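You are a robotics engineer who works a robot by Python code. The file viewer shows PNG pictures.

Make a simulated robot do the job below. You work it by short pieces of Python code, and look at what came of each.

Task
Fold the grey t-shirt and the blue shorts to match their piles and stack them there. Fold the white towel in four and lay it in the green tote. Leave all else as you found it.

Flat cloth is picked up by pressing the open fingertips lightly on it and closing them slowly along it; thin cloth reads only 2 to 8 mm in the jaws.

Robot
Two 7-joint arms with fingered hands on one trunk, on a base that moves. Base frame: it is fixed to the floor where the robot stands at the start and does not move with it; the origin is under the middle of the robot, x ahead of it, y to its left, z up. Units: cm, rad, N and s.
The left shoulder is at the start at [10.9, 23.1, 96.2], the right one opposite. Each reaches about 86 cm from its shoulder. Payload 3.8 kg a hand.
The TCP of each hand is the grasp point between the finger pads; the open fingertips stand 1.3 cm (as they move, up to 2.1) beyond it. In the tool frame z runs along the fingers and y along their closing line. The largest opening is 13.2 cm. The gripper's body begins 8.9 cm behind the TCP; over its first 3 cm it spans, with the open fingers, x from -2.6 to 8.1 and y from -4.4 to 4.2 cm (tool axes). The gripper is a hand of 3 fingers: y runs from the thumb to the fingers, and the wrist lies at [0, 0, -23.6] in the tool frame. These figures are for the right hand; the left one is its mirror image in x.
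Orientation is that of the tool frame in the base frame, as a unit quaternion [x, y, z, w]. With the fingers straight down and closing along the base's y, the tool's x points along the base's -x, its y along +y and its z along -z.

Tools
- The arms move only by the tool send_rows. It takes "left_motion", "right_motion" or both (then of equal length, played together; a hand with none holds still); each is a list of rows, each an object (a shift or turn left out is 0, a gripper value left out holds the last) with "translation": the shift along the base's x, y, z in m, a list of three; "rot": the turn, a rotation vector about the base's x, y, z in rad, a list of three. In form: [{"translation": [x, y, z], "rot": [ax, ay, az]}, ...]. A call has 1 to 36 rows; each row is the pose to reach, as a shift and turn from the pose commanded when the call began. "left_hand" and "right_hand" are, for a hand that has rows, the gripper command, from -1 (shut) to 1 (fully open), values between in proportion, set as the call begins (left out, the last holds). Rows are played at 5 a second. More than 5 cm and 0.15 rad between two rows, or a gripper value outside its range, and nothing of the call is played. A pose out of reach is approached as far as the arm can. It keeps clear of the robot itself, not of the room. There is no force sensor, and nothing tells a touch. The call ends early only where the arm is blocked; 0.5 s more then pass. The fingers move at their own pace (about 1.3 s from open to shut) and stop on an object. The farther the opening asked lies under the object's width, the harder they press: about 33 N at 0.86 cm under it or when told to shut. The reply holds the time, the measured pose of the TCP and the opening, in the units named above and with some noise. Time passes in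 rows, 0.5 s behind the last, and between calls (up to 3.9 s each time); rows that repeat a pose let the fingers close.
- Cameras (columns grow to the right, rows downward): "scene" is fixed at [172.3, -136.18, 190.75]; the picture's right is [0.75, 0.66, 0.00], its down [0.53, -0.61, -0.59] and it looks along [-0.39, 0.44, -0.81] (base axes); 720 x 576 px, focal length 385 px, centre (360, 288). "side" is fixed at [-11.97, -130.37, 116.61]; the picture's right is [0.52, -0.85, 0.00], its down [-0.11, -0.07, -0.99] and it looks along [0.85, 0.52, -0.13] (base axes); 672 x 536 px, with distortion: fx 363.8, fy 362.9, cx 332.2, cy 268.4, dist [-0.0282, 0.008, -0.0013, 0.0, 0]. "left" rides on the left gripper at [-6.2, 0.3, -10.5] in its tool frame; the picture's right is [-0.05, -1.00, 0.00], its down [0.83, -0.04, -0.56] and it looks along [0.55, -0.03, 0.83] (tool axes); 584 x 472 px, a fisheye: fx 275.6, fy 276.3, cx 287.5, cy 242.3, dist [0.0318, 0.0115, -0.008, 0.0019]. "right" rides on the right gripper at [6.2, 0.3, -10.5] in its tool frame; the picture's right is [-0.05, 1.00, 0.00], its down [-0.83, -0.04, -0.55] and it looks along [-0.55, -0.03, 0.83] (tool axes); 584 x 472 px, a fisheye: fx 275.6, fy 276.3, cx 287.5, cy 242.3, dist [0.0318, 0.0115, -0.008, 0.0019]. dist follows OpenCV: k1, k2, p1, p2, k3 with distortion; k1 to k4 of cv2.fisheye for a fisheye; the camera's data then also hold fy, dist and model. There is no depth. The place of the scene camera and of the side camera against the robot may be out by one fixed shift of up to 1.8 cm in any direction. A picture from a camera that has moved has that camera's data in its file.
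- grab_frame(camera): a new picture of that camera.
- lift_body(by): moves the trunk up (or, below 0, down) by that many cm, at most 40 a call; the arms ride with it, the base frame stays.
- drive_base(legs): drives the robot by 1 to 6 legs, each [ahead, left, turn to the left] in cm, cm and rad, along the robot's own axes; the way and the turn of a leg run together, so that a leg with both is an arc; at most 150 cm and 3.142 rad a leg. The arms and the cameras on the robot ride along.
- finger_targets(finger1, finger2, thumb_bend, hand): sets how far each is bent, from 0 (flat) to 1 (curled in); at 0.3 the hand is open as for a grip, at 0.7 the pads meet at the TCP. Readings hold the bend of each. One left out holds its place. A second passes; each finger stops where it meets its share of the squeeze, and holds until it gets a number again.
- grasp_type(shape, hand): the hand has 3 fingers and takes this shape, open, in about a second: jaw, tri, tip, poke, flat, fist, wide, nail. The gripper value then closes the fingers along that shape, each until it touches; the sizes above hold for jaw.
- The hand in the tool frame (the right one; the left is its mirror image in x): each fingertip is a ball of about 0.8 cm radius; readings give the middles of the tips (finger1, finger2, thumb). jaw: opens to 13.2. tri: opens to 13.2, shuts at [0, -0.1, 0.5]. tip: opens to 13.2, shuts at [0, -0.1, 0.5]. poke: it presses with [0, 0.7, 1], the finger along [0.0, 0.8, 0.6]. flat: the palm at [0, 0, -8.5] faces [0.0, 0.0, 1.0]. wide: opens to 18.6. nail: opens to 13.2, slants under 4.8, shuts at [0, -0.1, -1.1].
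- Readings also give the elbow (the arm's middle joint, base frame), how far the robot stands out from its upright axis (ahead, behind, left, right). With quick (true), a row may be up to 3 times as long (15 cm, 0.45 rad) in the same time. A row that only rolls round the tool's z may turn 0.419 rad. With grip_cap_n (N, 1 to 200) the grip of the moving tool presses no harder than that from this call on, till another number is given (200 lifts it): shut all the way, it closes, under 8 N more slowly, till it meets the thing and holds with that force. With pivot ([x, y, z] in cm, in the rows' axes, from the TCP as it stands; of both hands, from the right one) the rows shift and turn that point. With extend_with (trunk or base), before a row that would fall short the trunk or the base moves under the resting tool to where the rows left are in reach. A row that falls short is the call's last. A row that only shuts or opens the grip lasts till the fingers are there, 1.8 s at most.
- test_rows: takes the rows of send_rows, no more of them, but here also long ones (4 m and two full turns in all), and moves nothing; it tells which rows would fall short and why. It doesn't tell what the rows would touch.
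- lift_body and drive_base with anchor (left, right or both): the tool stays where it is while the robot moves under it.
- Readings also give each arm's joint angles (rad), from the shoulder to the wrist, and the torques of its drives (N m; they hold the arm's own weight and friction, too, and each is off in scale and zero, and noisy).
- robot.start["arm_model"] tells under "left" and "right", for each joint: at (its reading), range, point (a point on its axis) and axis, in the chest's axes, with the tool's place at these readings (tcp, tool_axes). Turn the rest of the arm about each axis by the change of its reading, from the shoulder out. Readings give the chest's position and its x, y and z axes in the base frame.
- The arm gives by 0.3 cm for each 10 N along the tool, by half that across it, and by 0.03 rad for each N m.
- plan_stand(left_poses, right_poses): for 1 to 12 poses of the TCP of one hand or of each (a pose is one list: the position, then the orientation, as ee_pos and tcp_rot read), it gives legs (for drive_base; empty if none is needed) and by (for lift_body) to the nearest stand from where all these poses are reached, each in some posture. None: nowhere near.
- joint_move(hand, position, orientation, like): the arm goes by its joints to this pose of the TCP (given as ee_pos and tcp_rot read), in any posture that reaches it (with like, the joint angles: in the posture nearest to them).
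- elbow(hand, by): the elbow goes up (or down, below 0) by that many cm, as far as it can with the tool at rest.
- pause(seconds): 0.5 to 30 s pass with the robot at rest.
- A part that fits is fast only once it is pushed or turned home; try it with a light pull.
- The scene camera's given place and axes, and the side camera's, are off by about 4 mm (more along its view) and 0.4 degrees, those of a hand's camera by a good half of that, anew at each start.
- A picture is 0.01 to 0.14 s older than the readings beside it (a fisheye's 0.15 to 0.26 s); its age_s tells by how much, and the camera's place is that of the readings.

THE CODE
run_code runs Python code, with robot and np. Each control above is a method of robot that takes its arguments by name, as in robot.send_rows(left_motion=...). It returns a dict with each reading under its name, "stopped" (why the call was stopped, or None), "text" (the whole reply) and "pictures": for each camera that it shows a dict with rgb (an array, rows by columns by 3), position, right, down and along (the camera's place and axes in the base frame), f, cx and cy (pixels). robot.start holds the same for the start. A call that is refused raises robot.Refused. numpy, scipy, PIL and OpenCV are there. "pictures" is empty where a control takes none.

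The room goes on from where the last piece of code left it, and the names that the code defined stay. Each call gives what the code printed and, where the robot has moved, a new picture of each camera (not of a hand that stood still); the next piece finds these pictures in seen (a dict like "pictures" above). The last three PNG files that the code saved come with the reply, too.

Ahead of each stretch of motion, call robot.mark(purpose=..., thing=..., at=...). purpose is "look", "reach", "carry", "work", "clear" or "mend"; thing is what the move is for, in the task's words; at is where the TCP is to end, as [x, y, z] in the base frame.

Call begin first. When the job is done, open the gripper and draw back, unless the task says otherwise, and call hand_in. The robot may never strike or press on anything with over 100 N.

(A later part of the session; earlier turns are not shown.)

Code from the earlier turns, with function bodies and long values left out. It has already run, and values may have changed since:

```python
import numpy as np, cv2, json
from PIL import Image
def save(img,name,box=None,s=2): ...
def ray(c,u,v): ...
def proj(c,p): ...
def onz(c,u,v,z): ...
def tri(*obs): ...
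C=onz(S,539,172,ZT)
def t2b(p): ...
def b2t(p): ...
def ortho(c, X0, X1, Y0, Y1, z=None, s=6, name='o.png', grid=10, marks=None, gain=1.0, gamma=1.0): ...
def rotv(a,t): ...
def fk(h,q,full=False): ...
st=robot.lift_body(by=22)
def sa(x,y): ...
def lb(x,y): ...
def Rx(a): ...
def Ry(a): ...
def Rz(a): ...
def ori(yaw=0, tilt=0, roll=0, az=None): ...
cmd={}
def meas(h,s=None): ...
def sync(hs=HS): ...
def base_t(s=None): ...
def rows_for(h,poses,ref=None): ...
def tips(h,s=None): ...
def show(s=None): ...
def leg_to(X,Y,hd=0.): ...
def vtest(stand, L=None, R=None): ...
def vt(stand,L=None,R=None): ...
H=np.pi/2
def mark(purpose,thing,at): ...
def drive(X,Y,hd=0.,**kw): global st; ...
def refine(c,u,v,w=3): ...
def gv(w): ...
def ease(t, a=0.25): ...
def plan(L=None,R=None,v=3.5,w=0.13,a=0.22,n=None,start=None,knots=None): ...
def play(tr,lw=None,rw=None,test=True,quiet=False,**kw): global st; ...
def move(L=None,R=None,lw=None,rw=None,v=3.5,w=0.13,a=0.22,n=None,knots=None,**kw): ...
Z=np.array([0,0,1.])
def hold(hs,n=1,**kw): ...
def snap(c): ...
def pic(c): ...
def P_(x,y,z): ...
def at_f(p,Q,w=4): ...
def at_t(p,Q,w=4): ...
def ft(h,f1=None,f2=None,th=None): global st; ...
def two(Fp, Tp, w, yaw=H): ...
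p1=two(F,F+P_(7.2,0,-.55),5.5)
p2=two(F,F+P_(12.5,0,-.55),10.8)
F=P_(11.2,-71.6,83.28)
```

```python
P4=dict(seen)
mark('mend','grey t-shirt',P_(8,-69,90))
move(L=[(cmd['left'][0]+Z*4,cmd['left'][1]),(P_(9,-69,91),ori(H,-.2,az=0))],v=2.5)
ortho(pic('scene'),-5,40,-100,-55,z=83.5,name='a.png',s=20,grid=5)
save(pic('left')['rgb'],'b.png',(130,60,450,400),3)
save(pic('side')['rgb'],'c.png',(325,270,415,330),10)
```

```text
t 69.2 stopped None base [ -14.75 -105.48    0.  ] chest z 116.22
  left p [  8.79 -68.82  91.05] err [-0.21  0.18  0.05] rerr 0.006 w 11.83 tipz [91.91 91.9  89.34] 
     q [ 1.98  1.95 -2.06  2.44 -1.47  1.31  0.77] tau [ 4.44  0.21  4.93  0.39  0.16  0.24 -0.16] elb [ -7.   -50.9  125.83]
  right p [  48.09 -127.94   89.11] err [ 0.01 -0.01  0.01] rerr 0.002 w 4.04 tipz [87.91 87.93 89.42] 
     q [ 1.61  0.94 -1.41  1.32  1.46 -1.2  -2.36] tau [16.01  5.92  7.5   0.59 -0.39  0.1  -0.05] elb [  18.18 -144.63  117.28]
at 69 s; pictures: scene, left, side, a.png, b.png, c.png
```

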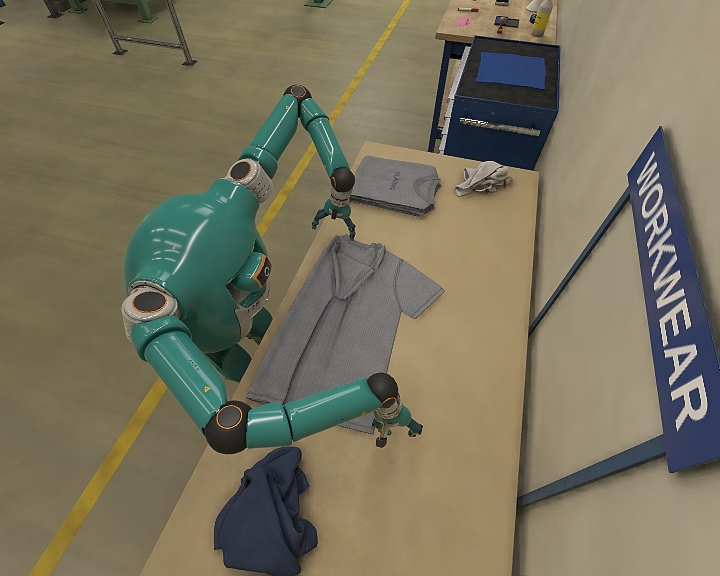

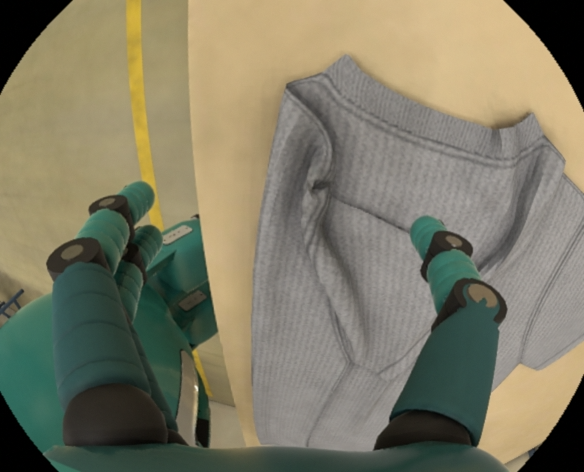

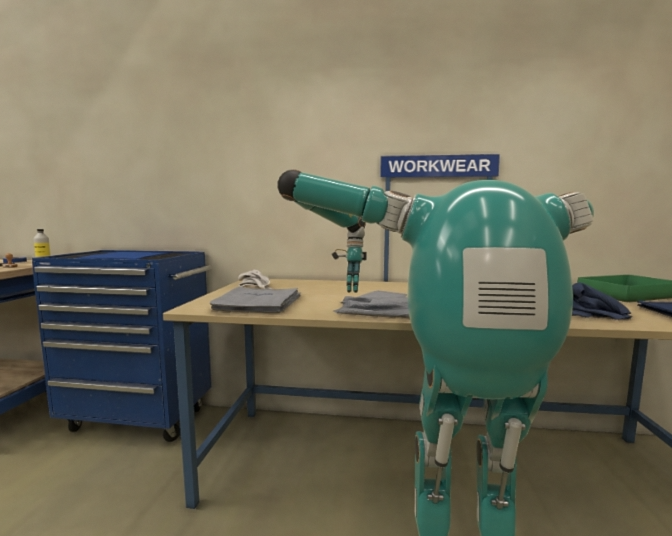

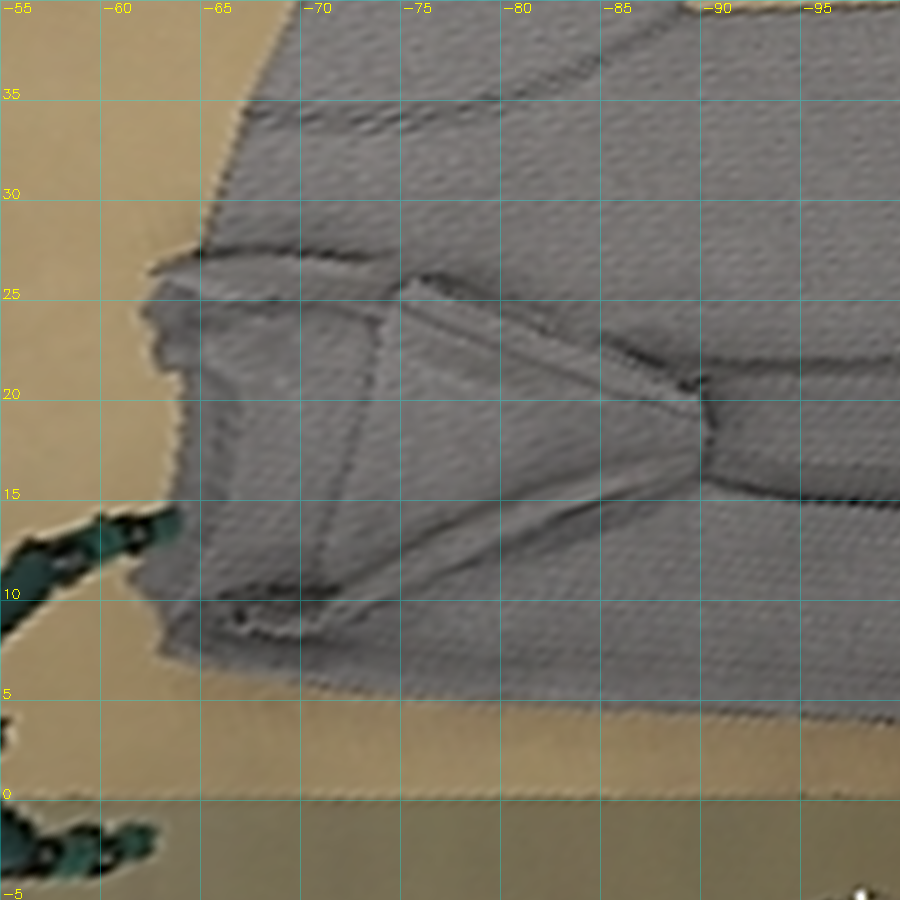

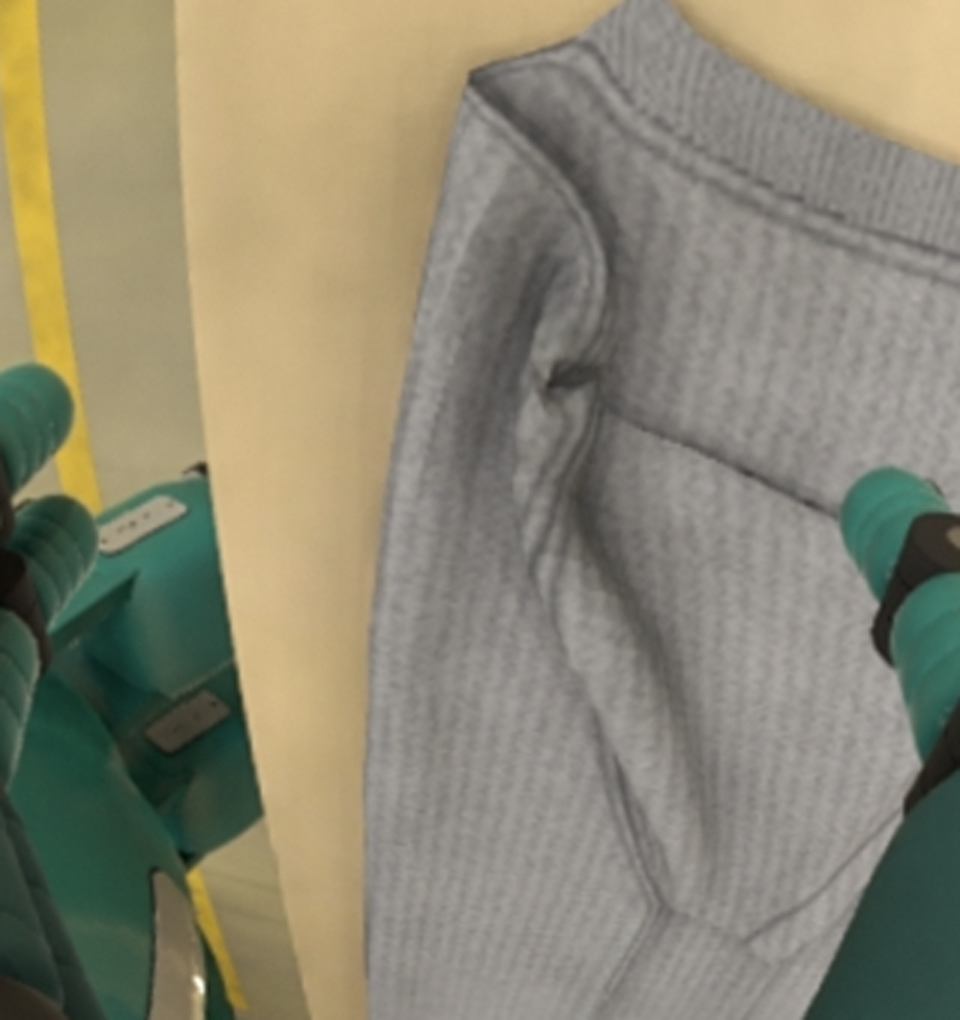

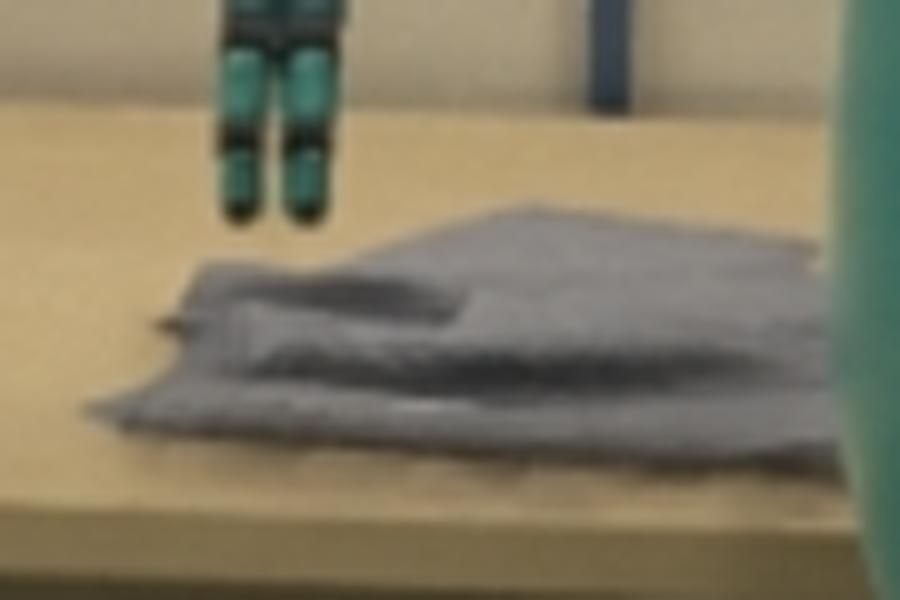

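```python
from scipy.ndimage import gaussian_filter, median_filter
import matplotlib; matplotlib.use('Agg')
import matplotlib.pyplot as plt
def handmask(c):
    im=c['rgb'].astype(int); r,g,b=im[...,0],im[...,1],im[...,2]
    m=((g>r+12)&(g>b-12)&(g>r*1.25)).astype(np.uint8)
    m=cv2.morphologyEx(m,cv2.MORPH_CLOSE,np.ones((25,25),np.uint8)); m=cv2.dilate(m,np.ones((9,9),np.uint8))
    return (m==0)&(im.sum(2)>25)
def sweep(cs,X0,X1,Y0,Y1,zs,s=10,sig=5,hp=4):
    xs=np.arange(X1,X0,-1/s); ys=np.arange(Y1,Y0,-1/s); YY,XX=np.meshgrid(ys,xs)
    gs=[cv2.cvtColor(c['rgb'],cv2.COLOR_RGB2GRAY).astype(np.float32) for c in cs]; ms=[handmask(c).astype(np.float32) for c in cs]
    sc=[]
    for z in zs:
        p=t2b(np.stack([XX,YY,np.full_like(XX,z)],-1)); I=[];M=[]
        for c,g,m in zip(cs,gs,ms):
            uv=proj(c,p).astype(np.float32); i=np.log(cv2.remap(g,uv[...,0],uv[...,1],cv2.INTER_LINEAR)+5)
            I.append(i-gaussian_filter(i,hp)); M.append(cv2.remap(m,uv[...,0],uv[...,1],cv2.INTER_NEAREST))
        tot=0;n=0
        for a in range(len(cs)):
            for b in range(a):
                v=M[a]*M[b]; ncc=gaussian_filter(I[a]*I[b]*v,sig)/np.sqrt(gaussian_filter(I[a]**2*v,sig)*gaussian_filter(I[b]**2*v,sig)+1e-9)
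                ok=gaussian_filter(v,sig)>.7; tot=tot+ncc*ok; n=n+ok
        sc.append(tot/np.maximum(n,1))
    sc=np.array(sc); return np.array(zs)[sc.argmax(0)],sc.max(0),(Y1,Y0,X0,X1)
def showz(Zm,C,ext,name='z.png',th=.45,lim=None):
    plt.figure(figsize=(11,9)); plt.imshow(np.where(C>th,Zm,np.nan),extent=ext,cmap='turbo',vmin=lim and lim[0],vmax=lim and lim[1]); plt.colorbar(); plt.grid(alpha=.4); plt.tight_layout(); plt.savefig(name,dpi=90); plt.close()
P5=dict(seen)
Zm,C,ext=sweep([P4['left'],P5['left']],3,35,-95,-58,np.arange(81.5,86.5,.1))
showz(Zm,C,ext,'a.png')
ortho(P5['left'],3,35,-95,-58,z=83,name='b.png',s=24,grid=5)
```

```text
Traceback (most recent call last):
  File "code35", line 3, in <module>
    import matplotlib; matplotlib.use('Agg')
    ^^^^^^^^^^^^^^^^^
ModuleNotFoundError: No module named 'matplotlib'
at 69 s; pictures: none, as the robot has not moved
```

```python
def handmask(c):
    im=c['rgb'].astype(int); r,g,b=im[...,0],im[...,1],im[...,2]
    m=((g>r+12)&(g>b-12)&(g>r*1.25)).astype(np.uint8)
    m=cv2.morphologyEx(m,cv2.MORPH_OPEN,np.ones((3,3),np.uint8))
    m=cv2.morphologyEx(m,cv2.MORPH_CLOSE,np.ones((25,25),np.uint8)); m=cv2.dilate(m,np.ones((9,9),np.uint8))
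    return (m==0)&(im.sum(2)>25)
def sweep(cs,X0,X1,Y0,Y1,zs,s=10,sig=5,hp=4):
    xs=np.arange(X1,X0,-1/s); ys=np.arange(Y1,Y0,-1/s); YY,XX=np.meshgrid(ys,xs)
    gs=[cv2.cvtColor(c['rgb'],cv2.COLOR_RGB2GRAY).astype(np.float32) for c in cs]; ms=[handmask(c).astype(np.float32) for c in cs]
    sc=[]
    for z in zs:
        p=t2b(np.stack([XX,YY,np.full_like(XX,z)],-1)); I=[];M=[]
        for c,g,m in zip(cs,gs,ms):
            uv=proj(c,p).astype(np.float32); i=np.log(cv2.remap(g,uv[...,0],uv[...,1],cv2.INTER_LINEAR)+5)
            I.append(i-gaussian_filter(i,hp)); M.append(cv2.remap(m,uv[...,0],uv[...,1],cv2.INTER_NEAREST))
        tot=0;n=0
        for a in range(len(cs)):
            for b in range(a):
                v=M[a]*M[b]; ncc=gaussian_filter(I[a]*I[b]*v,sig)/np.sqrt(gaussian_filter(I[a]**2*v,sig)*gaussian_filter(I[b]**2*v,sig)+1e-12)
                ok=gaussian_filter(v,sig)>.7; tot=tot+ncc*ok; n=n+ok
        sc.append(tot/np.maximum(n,1))
    sc=np.array(sc); return np.array(zs)[sc.argmax(0)],sc.max(0),(X0,X1,Y0,Y1,s)
def showz(Zm,C,ext,name='z.png',th=.45,lim=(82,86),k=2.4,step=2.5):
    X0,X1,Y0,Y1,s=ext
    im=cv2.applyColorMap((np.clip((Zm-lim[0])/(lim[1]-lim[0]),0,1)*255).astype(np.uint8),cv2.COLORMAP_TURBO)[...,::-1].copy(); im[C<th]=0
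    im=cv2.resize(im,None,fx=k,fy=k,interpolation=cv2.INTER_NEAREST)
    for x in np.arange(np.ceil(X0/step)*step,X1,step):
        for y in np.arange(np.ceil(Y0/step)*step,Y1,step):
            r,c=int((X1-x)*s),int((Y1-y)*s)
            if 2<r<Zm.shape[0]-2 and 2<c<Zm.shape[1]-2 and C[r,c]>th:
                cv2.circle(im,(int(c*k),int(r*k)),1,(255,255,255),-1); cv2.putText(im,'%.1f'%np.median(Zm[r-2:r+3,c-2:c+3]),(int(c*k)-14,int(r*k)-3),0,.38,(255,255,255),1)
    for x in np.arange(np.ceil(X0/5)*5,X1,5): cv2.putText(im,'%d'%x,(0,int((X1-x)*s*k)+4),0,.5,(255,255,0),1)
    for y in np.arange(np.ceil(Y0/5)*5,Y1,5): cv2.putText(im,'%d'%y,(int((Y1-y)*s*k)-14,12),0,.5,(255,255,0),1)
    Image.fromarray(im).save(name)
P5=dict(seen)
Zm,C,ext=sweep([P4['left'],P5['left']],3,35,-95,-58,np.arange(81.5,86.5,.1))
showz(Zm,C,ext,'a.png')
ortho(P5['left'],3,35,-95,-58,z=83,name='b.png',s=24,grid=5)
```

```text
at 69 s; pictures: a.png, b.png
```

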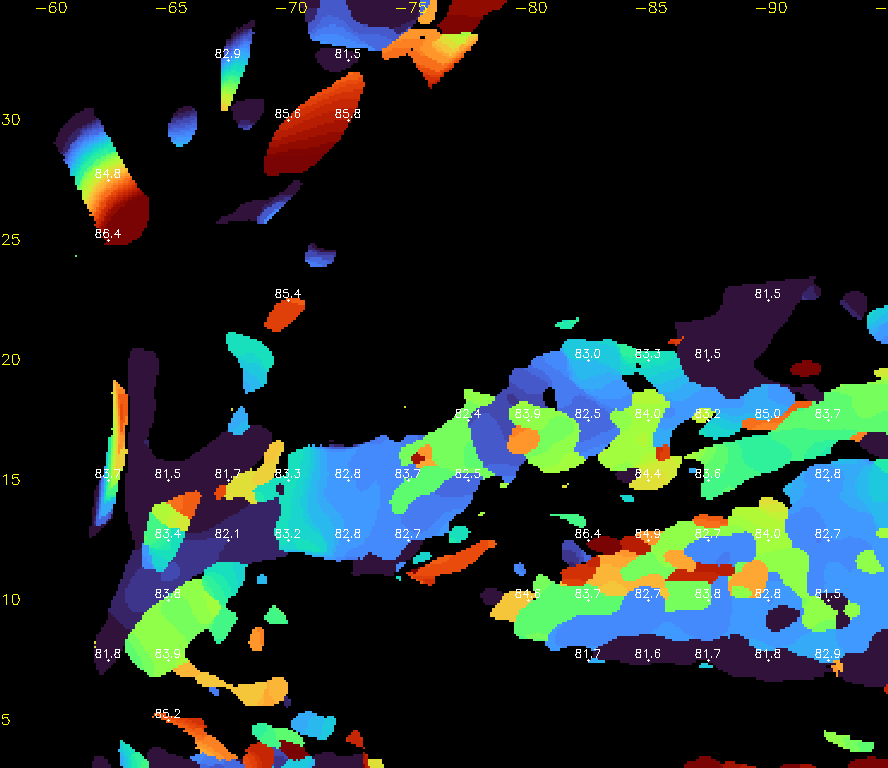

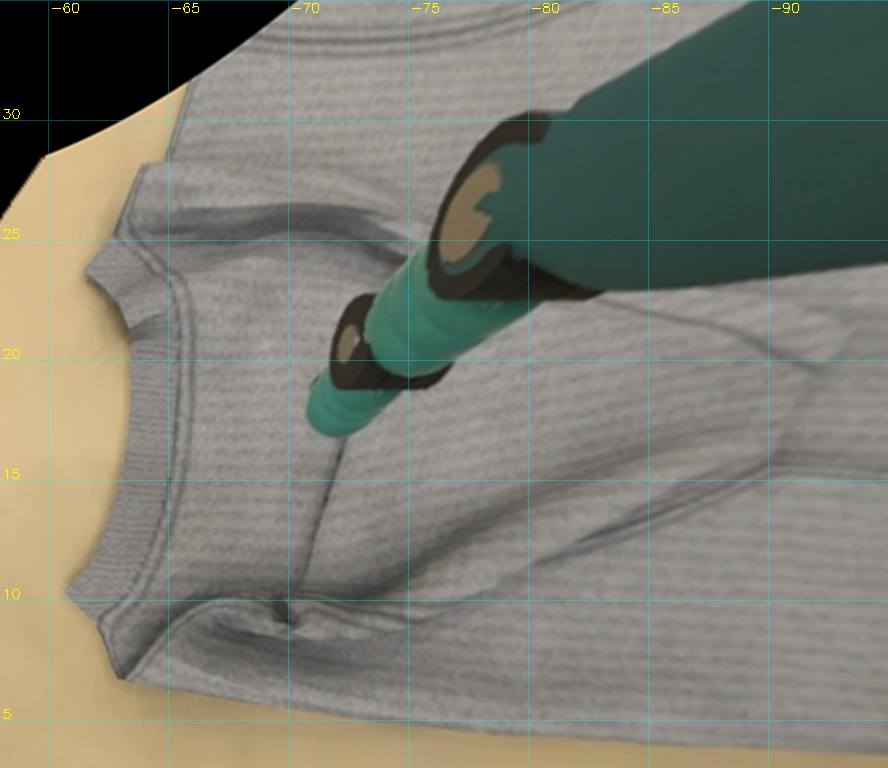

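```python
Q=ori(-.15)
uy=Q[:,1]  # thumb -> fingers
Tp=P_(19.6,-77.2,83.55)
p=at_t(Tp,Q,4.6)
mark('mend','grey t-shirt',p[0])
move(L=[(p[0]+Z*5,Q),(p[0]+Z*2.5,Q),p],lw=4.6,v=2,knots=[11,1.5,2])
print(tips('left'))
save(pic('left')['rgb'],'b.png',(150,110,450,360),3)
```

```text
t 73.4 stopped None base [ -14.75 -105.48    0.  ] chest z 116.26
  left p [ 19.98 -73.89  84.02] err [-0.1   0.15  0.04] rerr 0.005 w 4.6 tipz [83.57 83.55 83.62] 
     q [ 1.86  1.52 -2.1   2.23 -1.69  0.93 -0.67] tau [ 9.29  2.18  4.73 -0.04 -0.06 -0.02 -0.1 ] elb [  5.74 -54.5  125.43]
  right p [  48.1  -127.93   89.1 ] err [ 0.02 -0.01  0.  ] rerr 0.003 w 4.04 tipz [87.9  87.92 89.41] 
     q [ 1.61  0.93 -1.41  1.32  1.46 -1.2  -2.36] tau [15.27  5.94  7.34  1.41 -0.28  0.08 -0.08] elb [  18.18 -144.63  117.28]
[[ 21.66 -71.    83.57]
 [ 19.3  -70.71  83.55]
 [ 19.45 -77.01  83.62]]
at 73 s; pictures: scene, left, side, b.png
```

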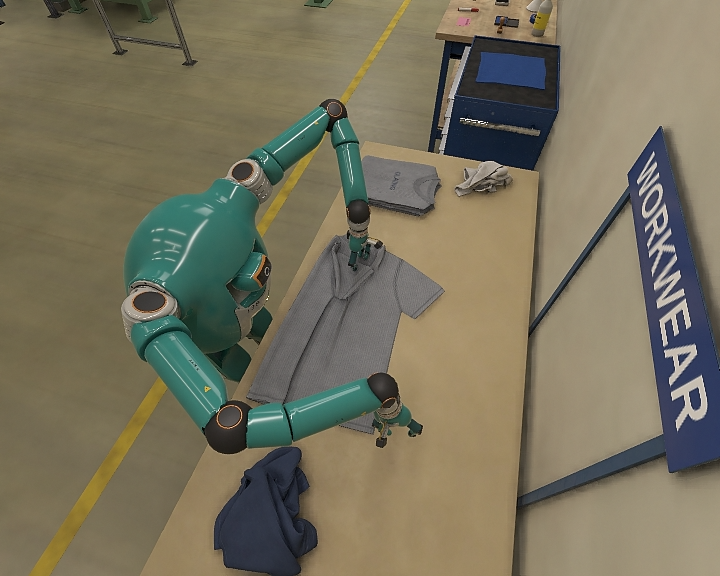

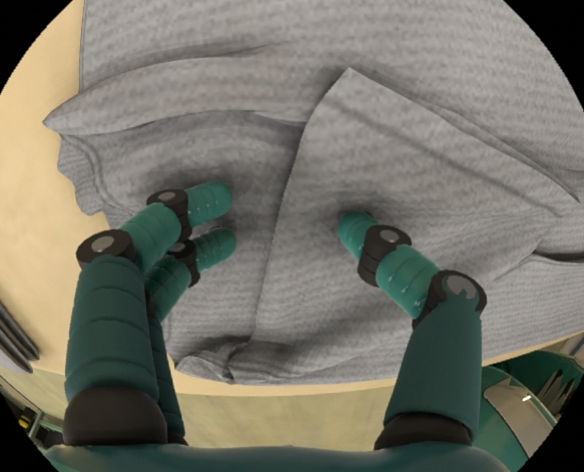

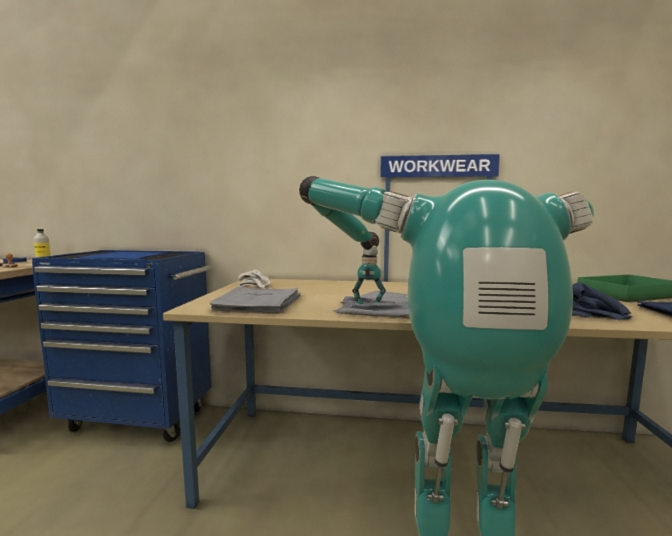

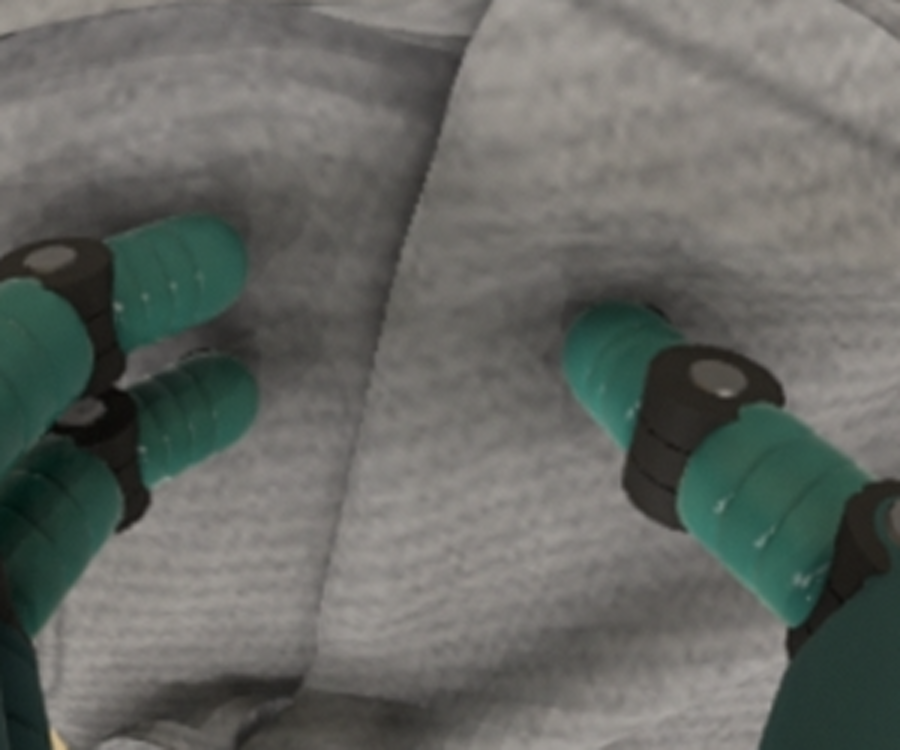

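```python
Tp=P_(19.7,-77.2,83.36)
move(L=[at_t(Tp,Q,2.0)],lw=2.0,n=2,a=.01,grip_cap_n=7)
print(tips('left'))
save(pic('left')['rgb'],'b.png',(150,110,450,360),3)
```

```text
t 74.3 stopped None base [ -14.75 -105.48    0.  ] chest z 116.26
  left p [ 19.79 -75.16  83.85] err [-0.2   0.16  0.06] rerr 0.003 w 2.22 tipz [83.25 83.3  83.49] 
     q [ 1.85  1.48 -2.09  2.24 -1.71  0.94 -0.61] tau [ 9.49  2.78  4.72  0.08  0.01 -0.02 -0.17] elb [  7.04 -55.16 125.82]
  right p [  48.09 -127.93   89.1 ] err [ 0.01 -0.    0.  ] rerr 0.003 w 4.04 tipz [87.9  87.92 89.41] 
     q [ 1.61  0.93 -1.41  1.32  1.46 -1.2  -2.36] tau [15.84  5.71  7.45  0.53 -0.32  0.18 -0.13] elb [  18.18 -144.63  117.28]
[[ 21.27 -73.44  83.25]
 [ 18.91 -72.98  83.3 ]
 [ 19.51 -77.06  83.49]]
at 75 s; pictures: scene, left, side, b.png
```

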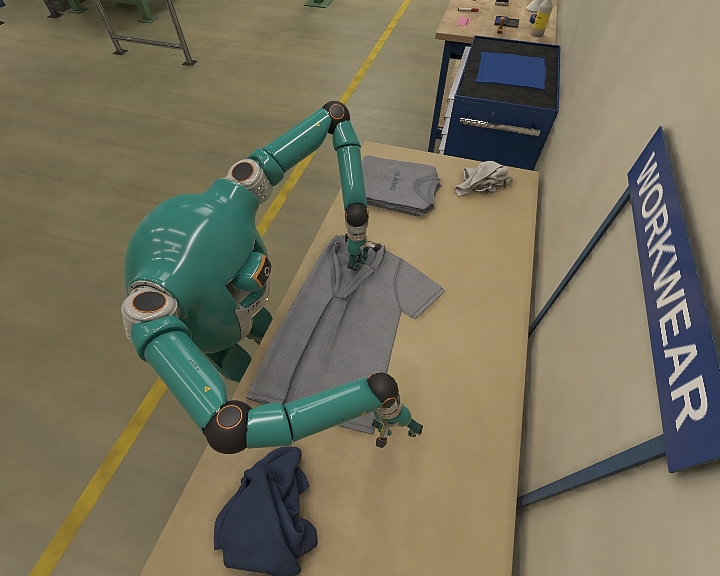

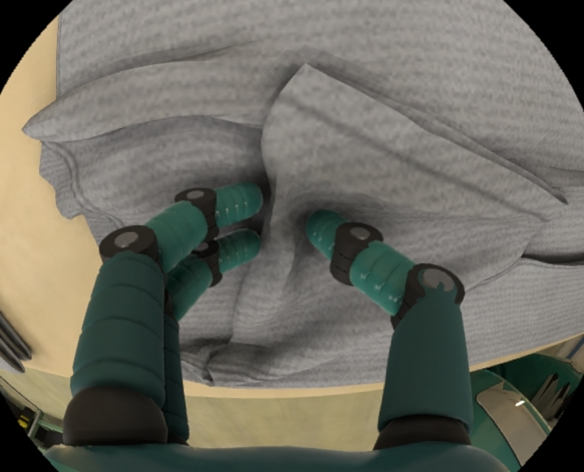

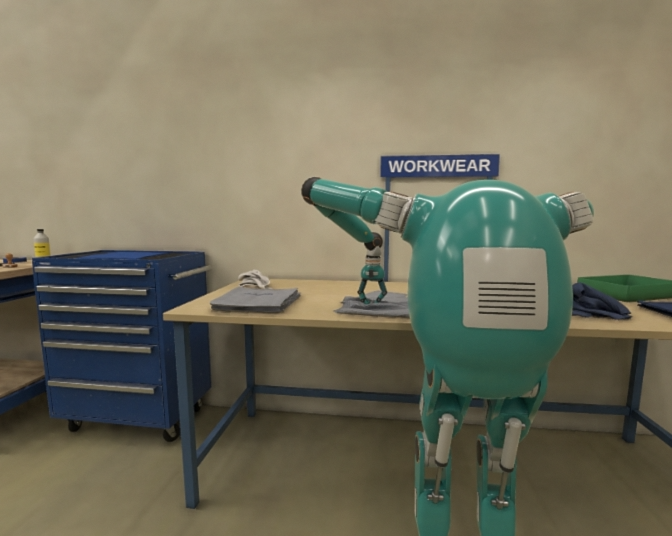

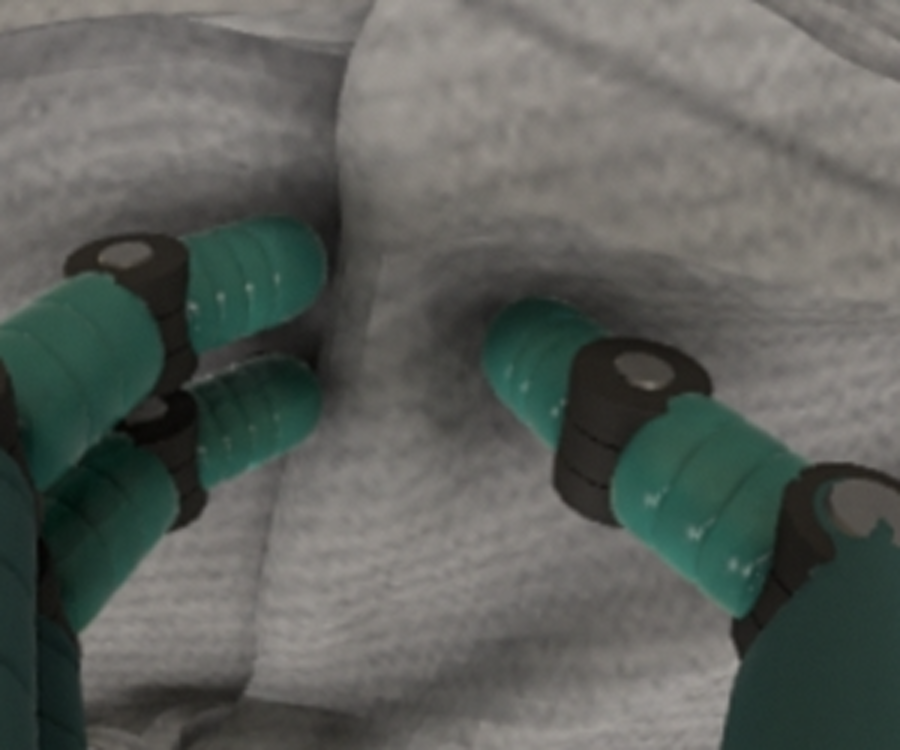

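```python
Tp=P_(19.7,-77.2,83.42)
move(L=[at_t(Tp,Q,0)],lw=0,n=2,a=.01,grip_cap_n=7,quiet=True)
hold(['left'],2,lw=0,grip_cap_n=25)
print(st['left_fingertips'])
save(pic('left')['rgb'],'b.png',(150,110,450,360),3)
mark('mend','grey t-shirt',P_(16,-76,91))
move(L=[(P_(16,-76.3,91),ori(0))],v=1.8)
```

```text
t 77.1 stopped None base [ -14.75 -105.48    0.  ] chest z 116.26
  left p [ 19.64 -76.26  83.88] err [-0.2   0.05  0.03] rerr 0.003 w 0.72 tipz [83.59 83.57 83.84] 
     q [ 1.86  1.46 -2.08  2.26 -1.72  0.94 -0.57] tau [10.    2.98  4.68  0.16 -0.04  0.05 -0.11] elb [  7.37 -55.52 125.29]
  right p [  48.09 -127.93   89.1 ] err [ 0.01 -0.    0.  ] rerr 0.002 w 4.04 tipz [87.9  87.92 89.41] 
     q [ 1.61  0.93 -1.41  1.32  1.46 -1.2  -2.36] tau [15.35  6.07  7.31  0.91 -0.36  0.17 -0.04] elb [  18.18 -144.63  117.28]
[[-1.19, 0.78, 0.29], [1.16, 0.8, 0.31], [0.02, -0.63, 0.04]]
t 78.8 stopped None base [ -14.75 -105.48    0.  ] chest z 116.26
  left p [ 15.88 -76.28  91.09] err [-0.12  0.02  0.09] rerr 0.004 w 0.58 tipz [90.65 90.72 90.87] 
     q [ 2.    1.67 -2.    2.45 -1.59  1.12 -0.45] tau [ 7.76  0.78  5.02 -0.38  0.01  0.1  -0.16] elb [  1.69 -53.45 127.75]
  right p [  48.1  -127.94   89.08] err [ 0.01 -0.02 -0.02] rerr 0.002 w 4.04 tipz [87.88 87.9  89.39] 
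     q [ 1.61  0.93 -1.41  1.32  1.46 -1.2  -2.36] tau [15.84  6.02  7.32  1.01 -0.34  0.08 -0.07] elb [  18.18 -144.63  117.28]
at 79 s; pictures: scene, left, side, b.png
```

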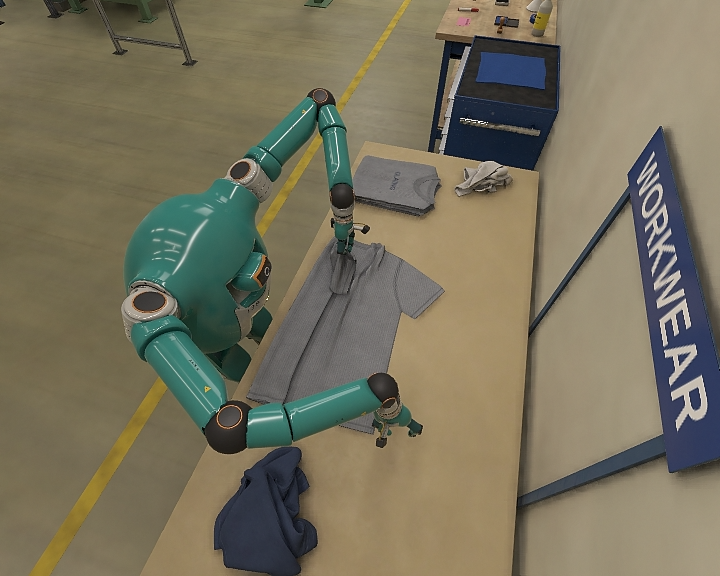

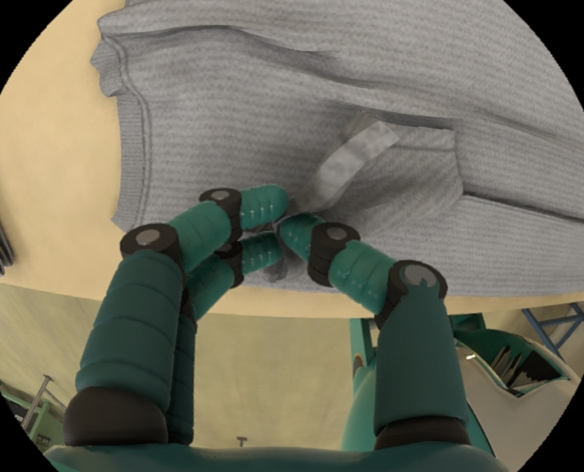

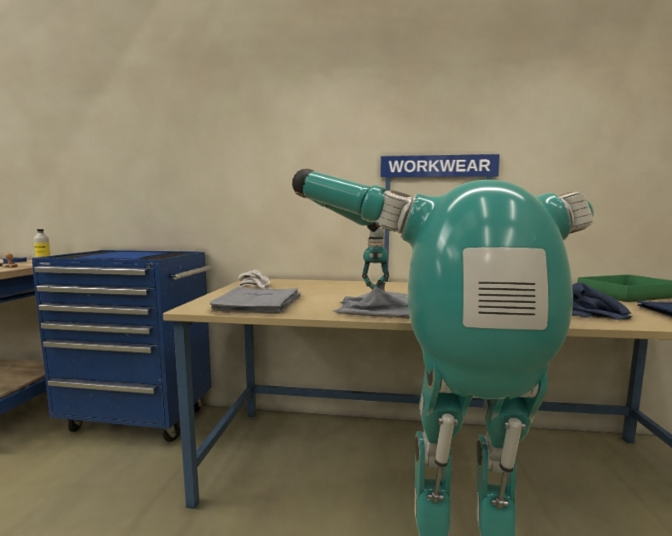

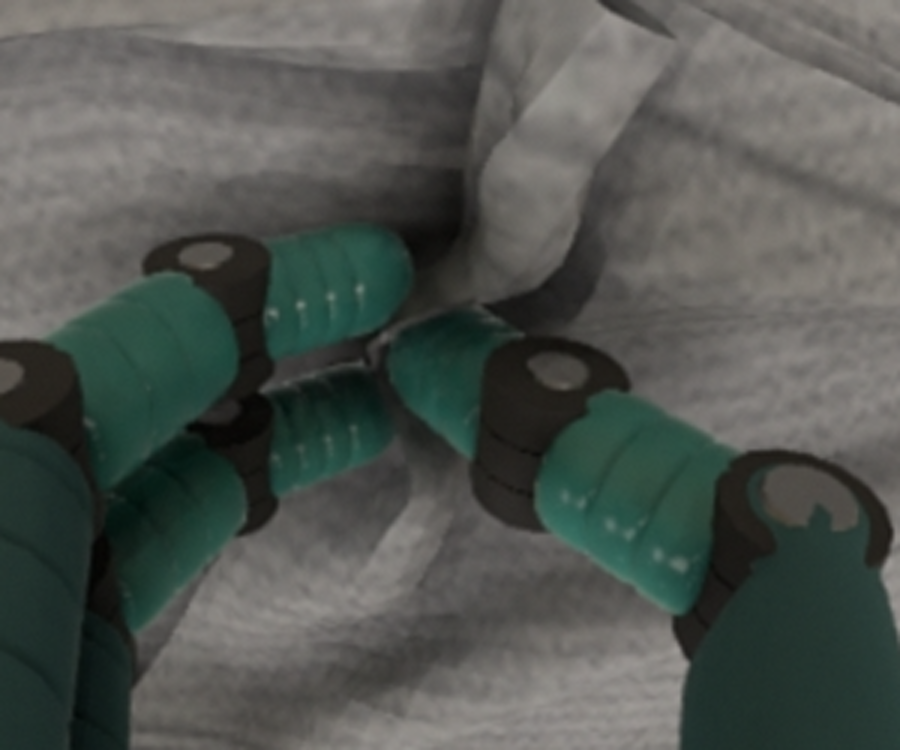

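```python
def tst(L=None,R=None):
    kw={h+'_motion':rows_for(h,[(np.array(p,float),Q) for p,Q in ps]) for h,ps in (('left',L),('right',R)) if ps is not None}
    t=robot.test_rows(**kw)['text']; return '\n'.join(l for l in t.split('\n') if 'fingertips' not in l)
for az,tl in ((0,-.7),(.4,-.8),(.6,-.8),(.6,-1.0)):
    print(az,tl,tst(L=[(P_(8,-76,97),ori(0,tl*.6,az=az)),(P_(2,-76,99.5),ori(0,tl*.9,az=az)),(P_(-2,-76,99),ori(0,tl,az=az)),(P_(-5,-76,97.5),ori(0,tl,az=az))]))
```

```text
0 -0.7 left hand would fall short: row 3, 4 (row 3: joint 3, 4 at its end (1 is at the shoulder); short by 0.9 cm and 0.017 rad; another posture of the arm reaches the last pose; with extend_with the robot looks for a place from which the rows are in reach)
0.4 -0.8 every row is in reach
0.6 -0.8 every row is in reach
0.6 -1.0 every row is in reach
at 79 s; pictures: scene, side
```

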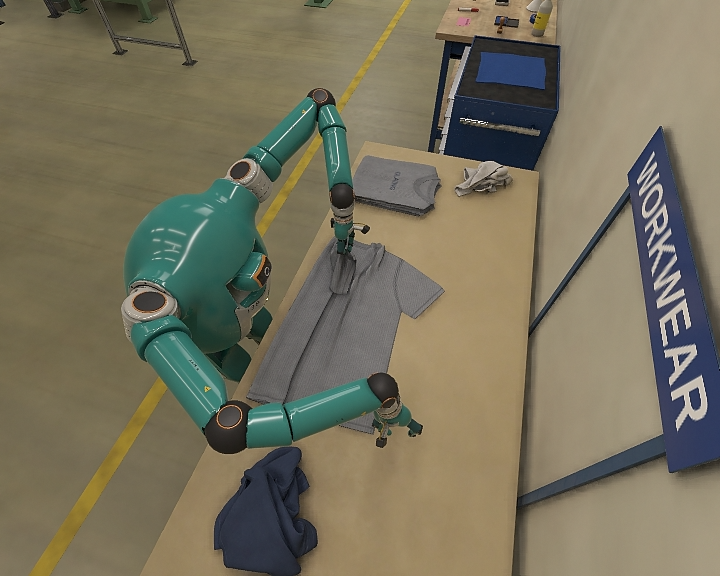

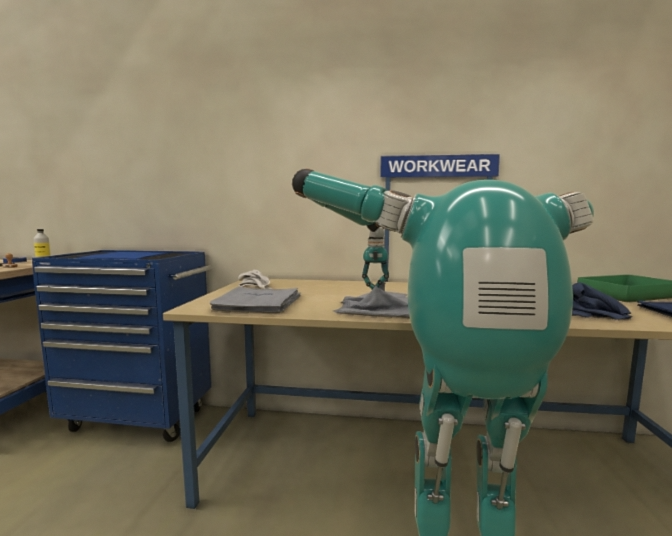

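```python
mark('mend','grey t-shirt',P_(-4,-76,98.5))
move(L=[(P_(8,-76,97.5),ori(0,-.45,az=.4)),(P_(2,-76,100),ori(0,-.68,az=.4)),(P_(-4,-76,98.8),ori(0,-.8,az=.4))],v=2.5)
ortho(pic('scene'),-15,60,-140,-50,z=82.8,name='a.png',s=12,grid=5)
```

```text
t 82.1 stopped None base [ -14.75 -105.48    0.  ] chest z 116.19
  left p [ -3.99 -75.86  98.94] err [0.01 0.14 0.14] rerr 0.003 w 0.58 tipz [97.77 99.38 99.04] 
     q [ 2.01  2.02 -2.05  2.51 -0.86  1.55 -0.88] tau [ 2.99 -0.9   4.19  0.41  0.57  0.29 -0.06] elb [ -9.13 -50.49 125.48]
  right p [  48.12 -127.96   89.14] err [ 0.04 -0.04  0.04] rerr 0.002 w 4.04 tipz [87.94 87.96 89.45] 
     q [ 1.61  0.94 -1.41  1.32  1.46 -1.2  -2.36] tau [14.95  5.24  7.74  0.85 -0.24  0.21 -0.14] elb [  18.18 -144.63  117.28]
at 82 s; pictures: scene, left, side, a.png
```

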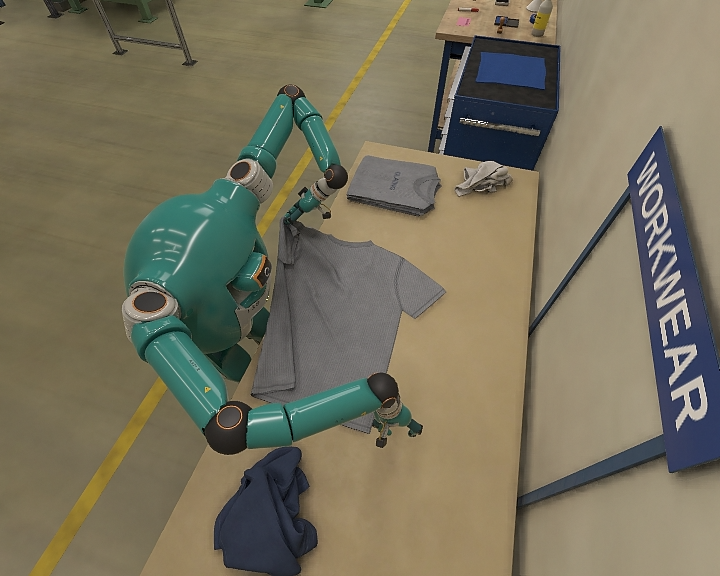

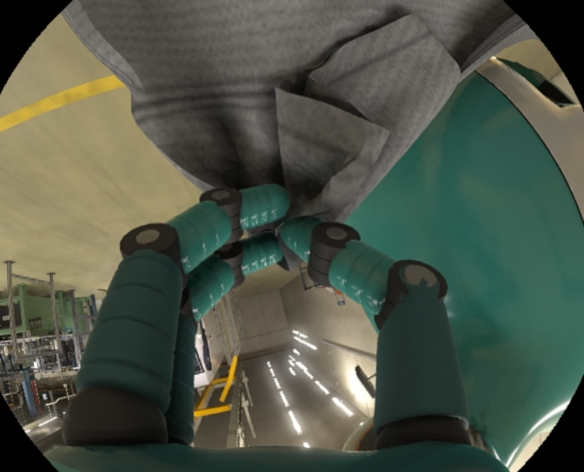

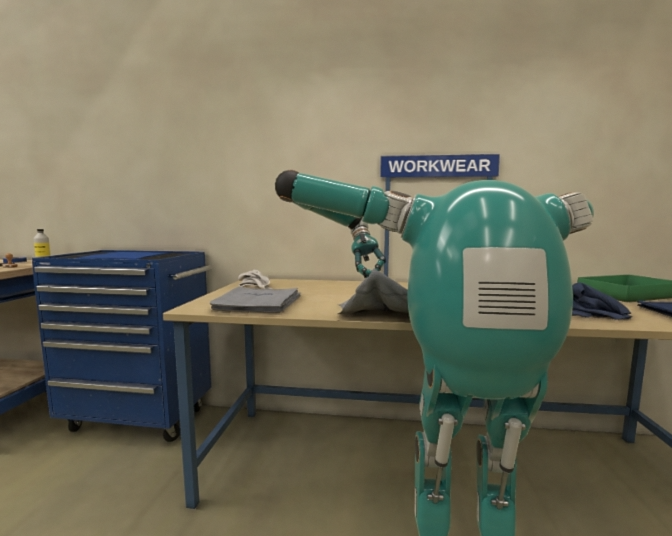

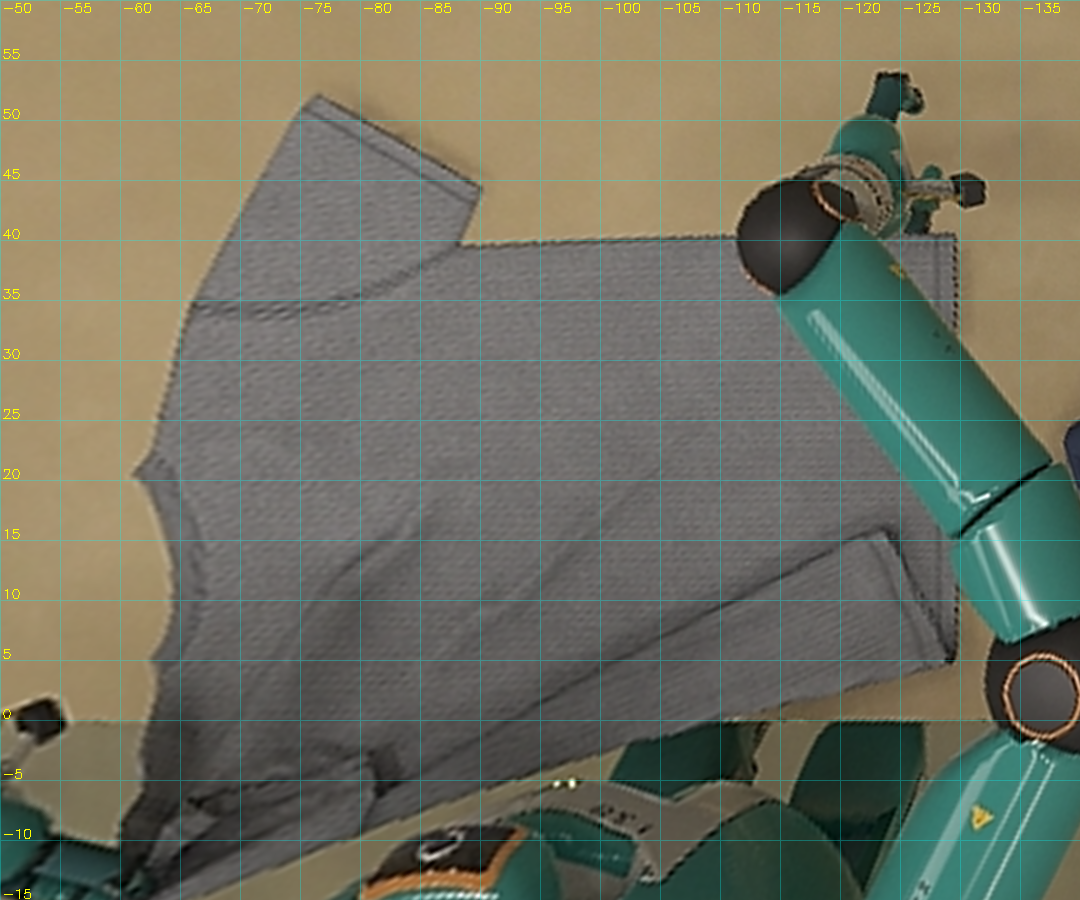

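```python
mark('work','grey t-shirt',P_(17,-77,87.5))
move(L=[(P_(1,-76.5,99),ori(0,-.68,az=.4)),(P_(8.5,-77,96.5),ori(0,-.4,az=.4)),(P_(14.5,-77.3,91.5),ori(-.1,-.1,az=.4)),(P_(16.8,-77.3,87.2),ori(-.2,0))],v=2.2)
ortho(pic('scene'),-15,60,-140,-50,z=82.8,name='a.png',s=12,grid=5)
ortho(pic('left'),-10,35,-110,-55,z=82.8,name='b.png',s=16,grid=5)
```

```text
t 85.6 stopped None base [ -14.75 -105.48    0.  ] chest z 116.17
  left p [ 16.72 -77.27  87.17] err [-0.08  0.03 -0.03] rerr 0.005 w 0.58 tipz [86.93 86.91 86.94] 
     q [ 1.95  1.55 -2.08  2.4  -1.7   1.02 -0.56] tau [ 9.15  1.28  4.87  0.12 -0.19  0.07 -0.06] elb [  4.96 -55.19 126.73]
  right p [  48.11 -127.95   89.11] err [ 0.02 -0.02  0.01] rerr 0.003 w 4.04 tipz [87.91 87.93 89.42] 
     q [ 1.61  0.94 -1.41  1.32  1.46 -1.2  -2.36] tau [15.41  5.54  7.9   0.53 -0.31  0.09 -0.13] elb [  18.27 -144.9   117.46]
at 86 s; pictures: scene, left, side, a.png, b.png
```

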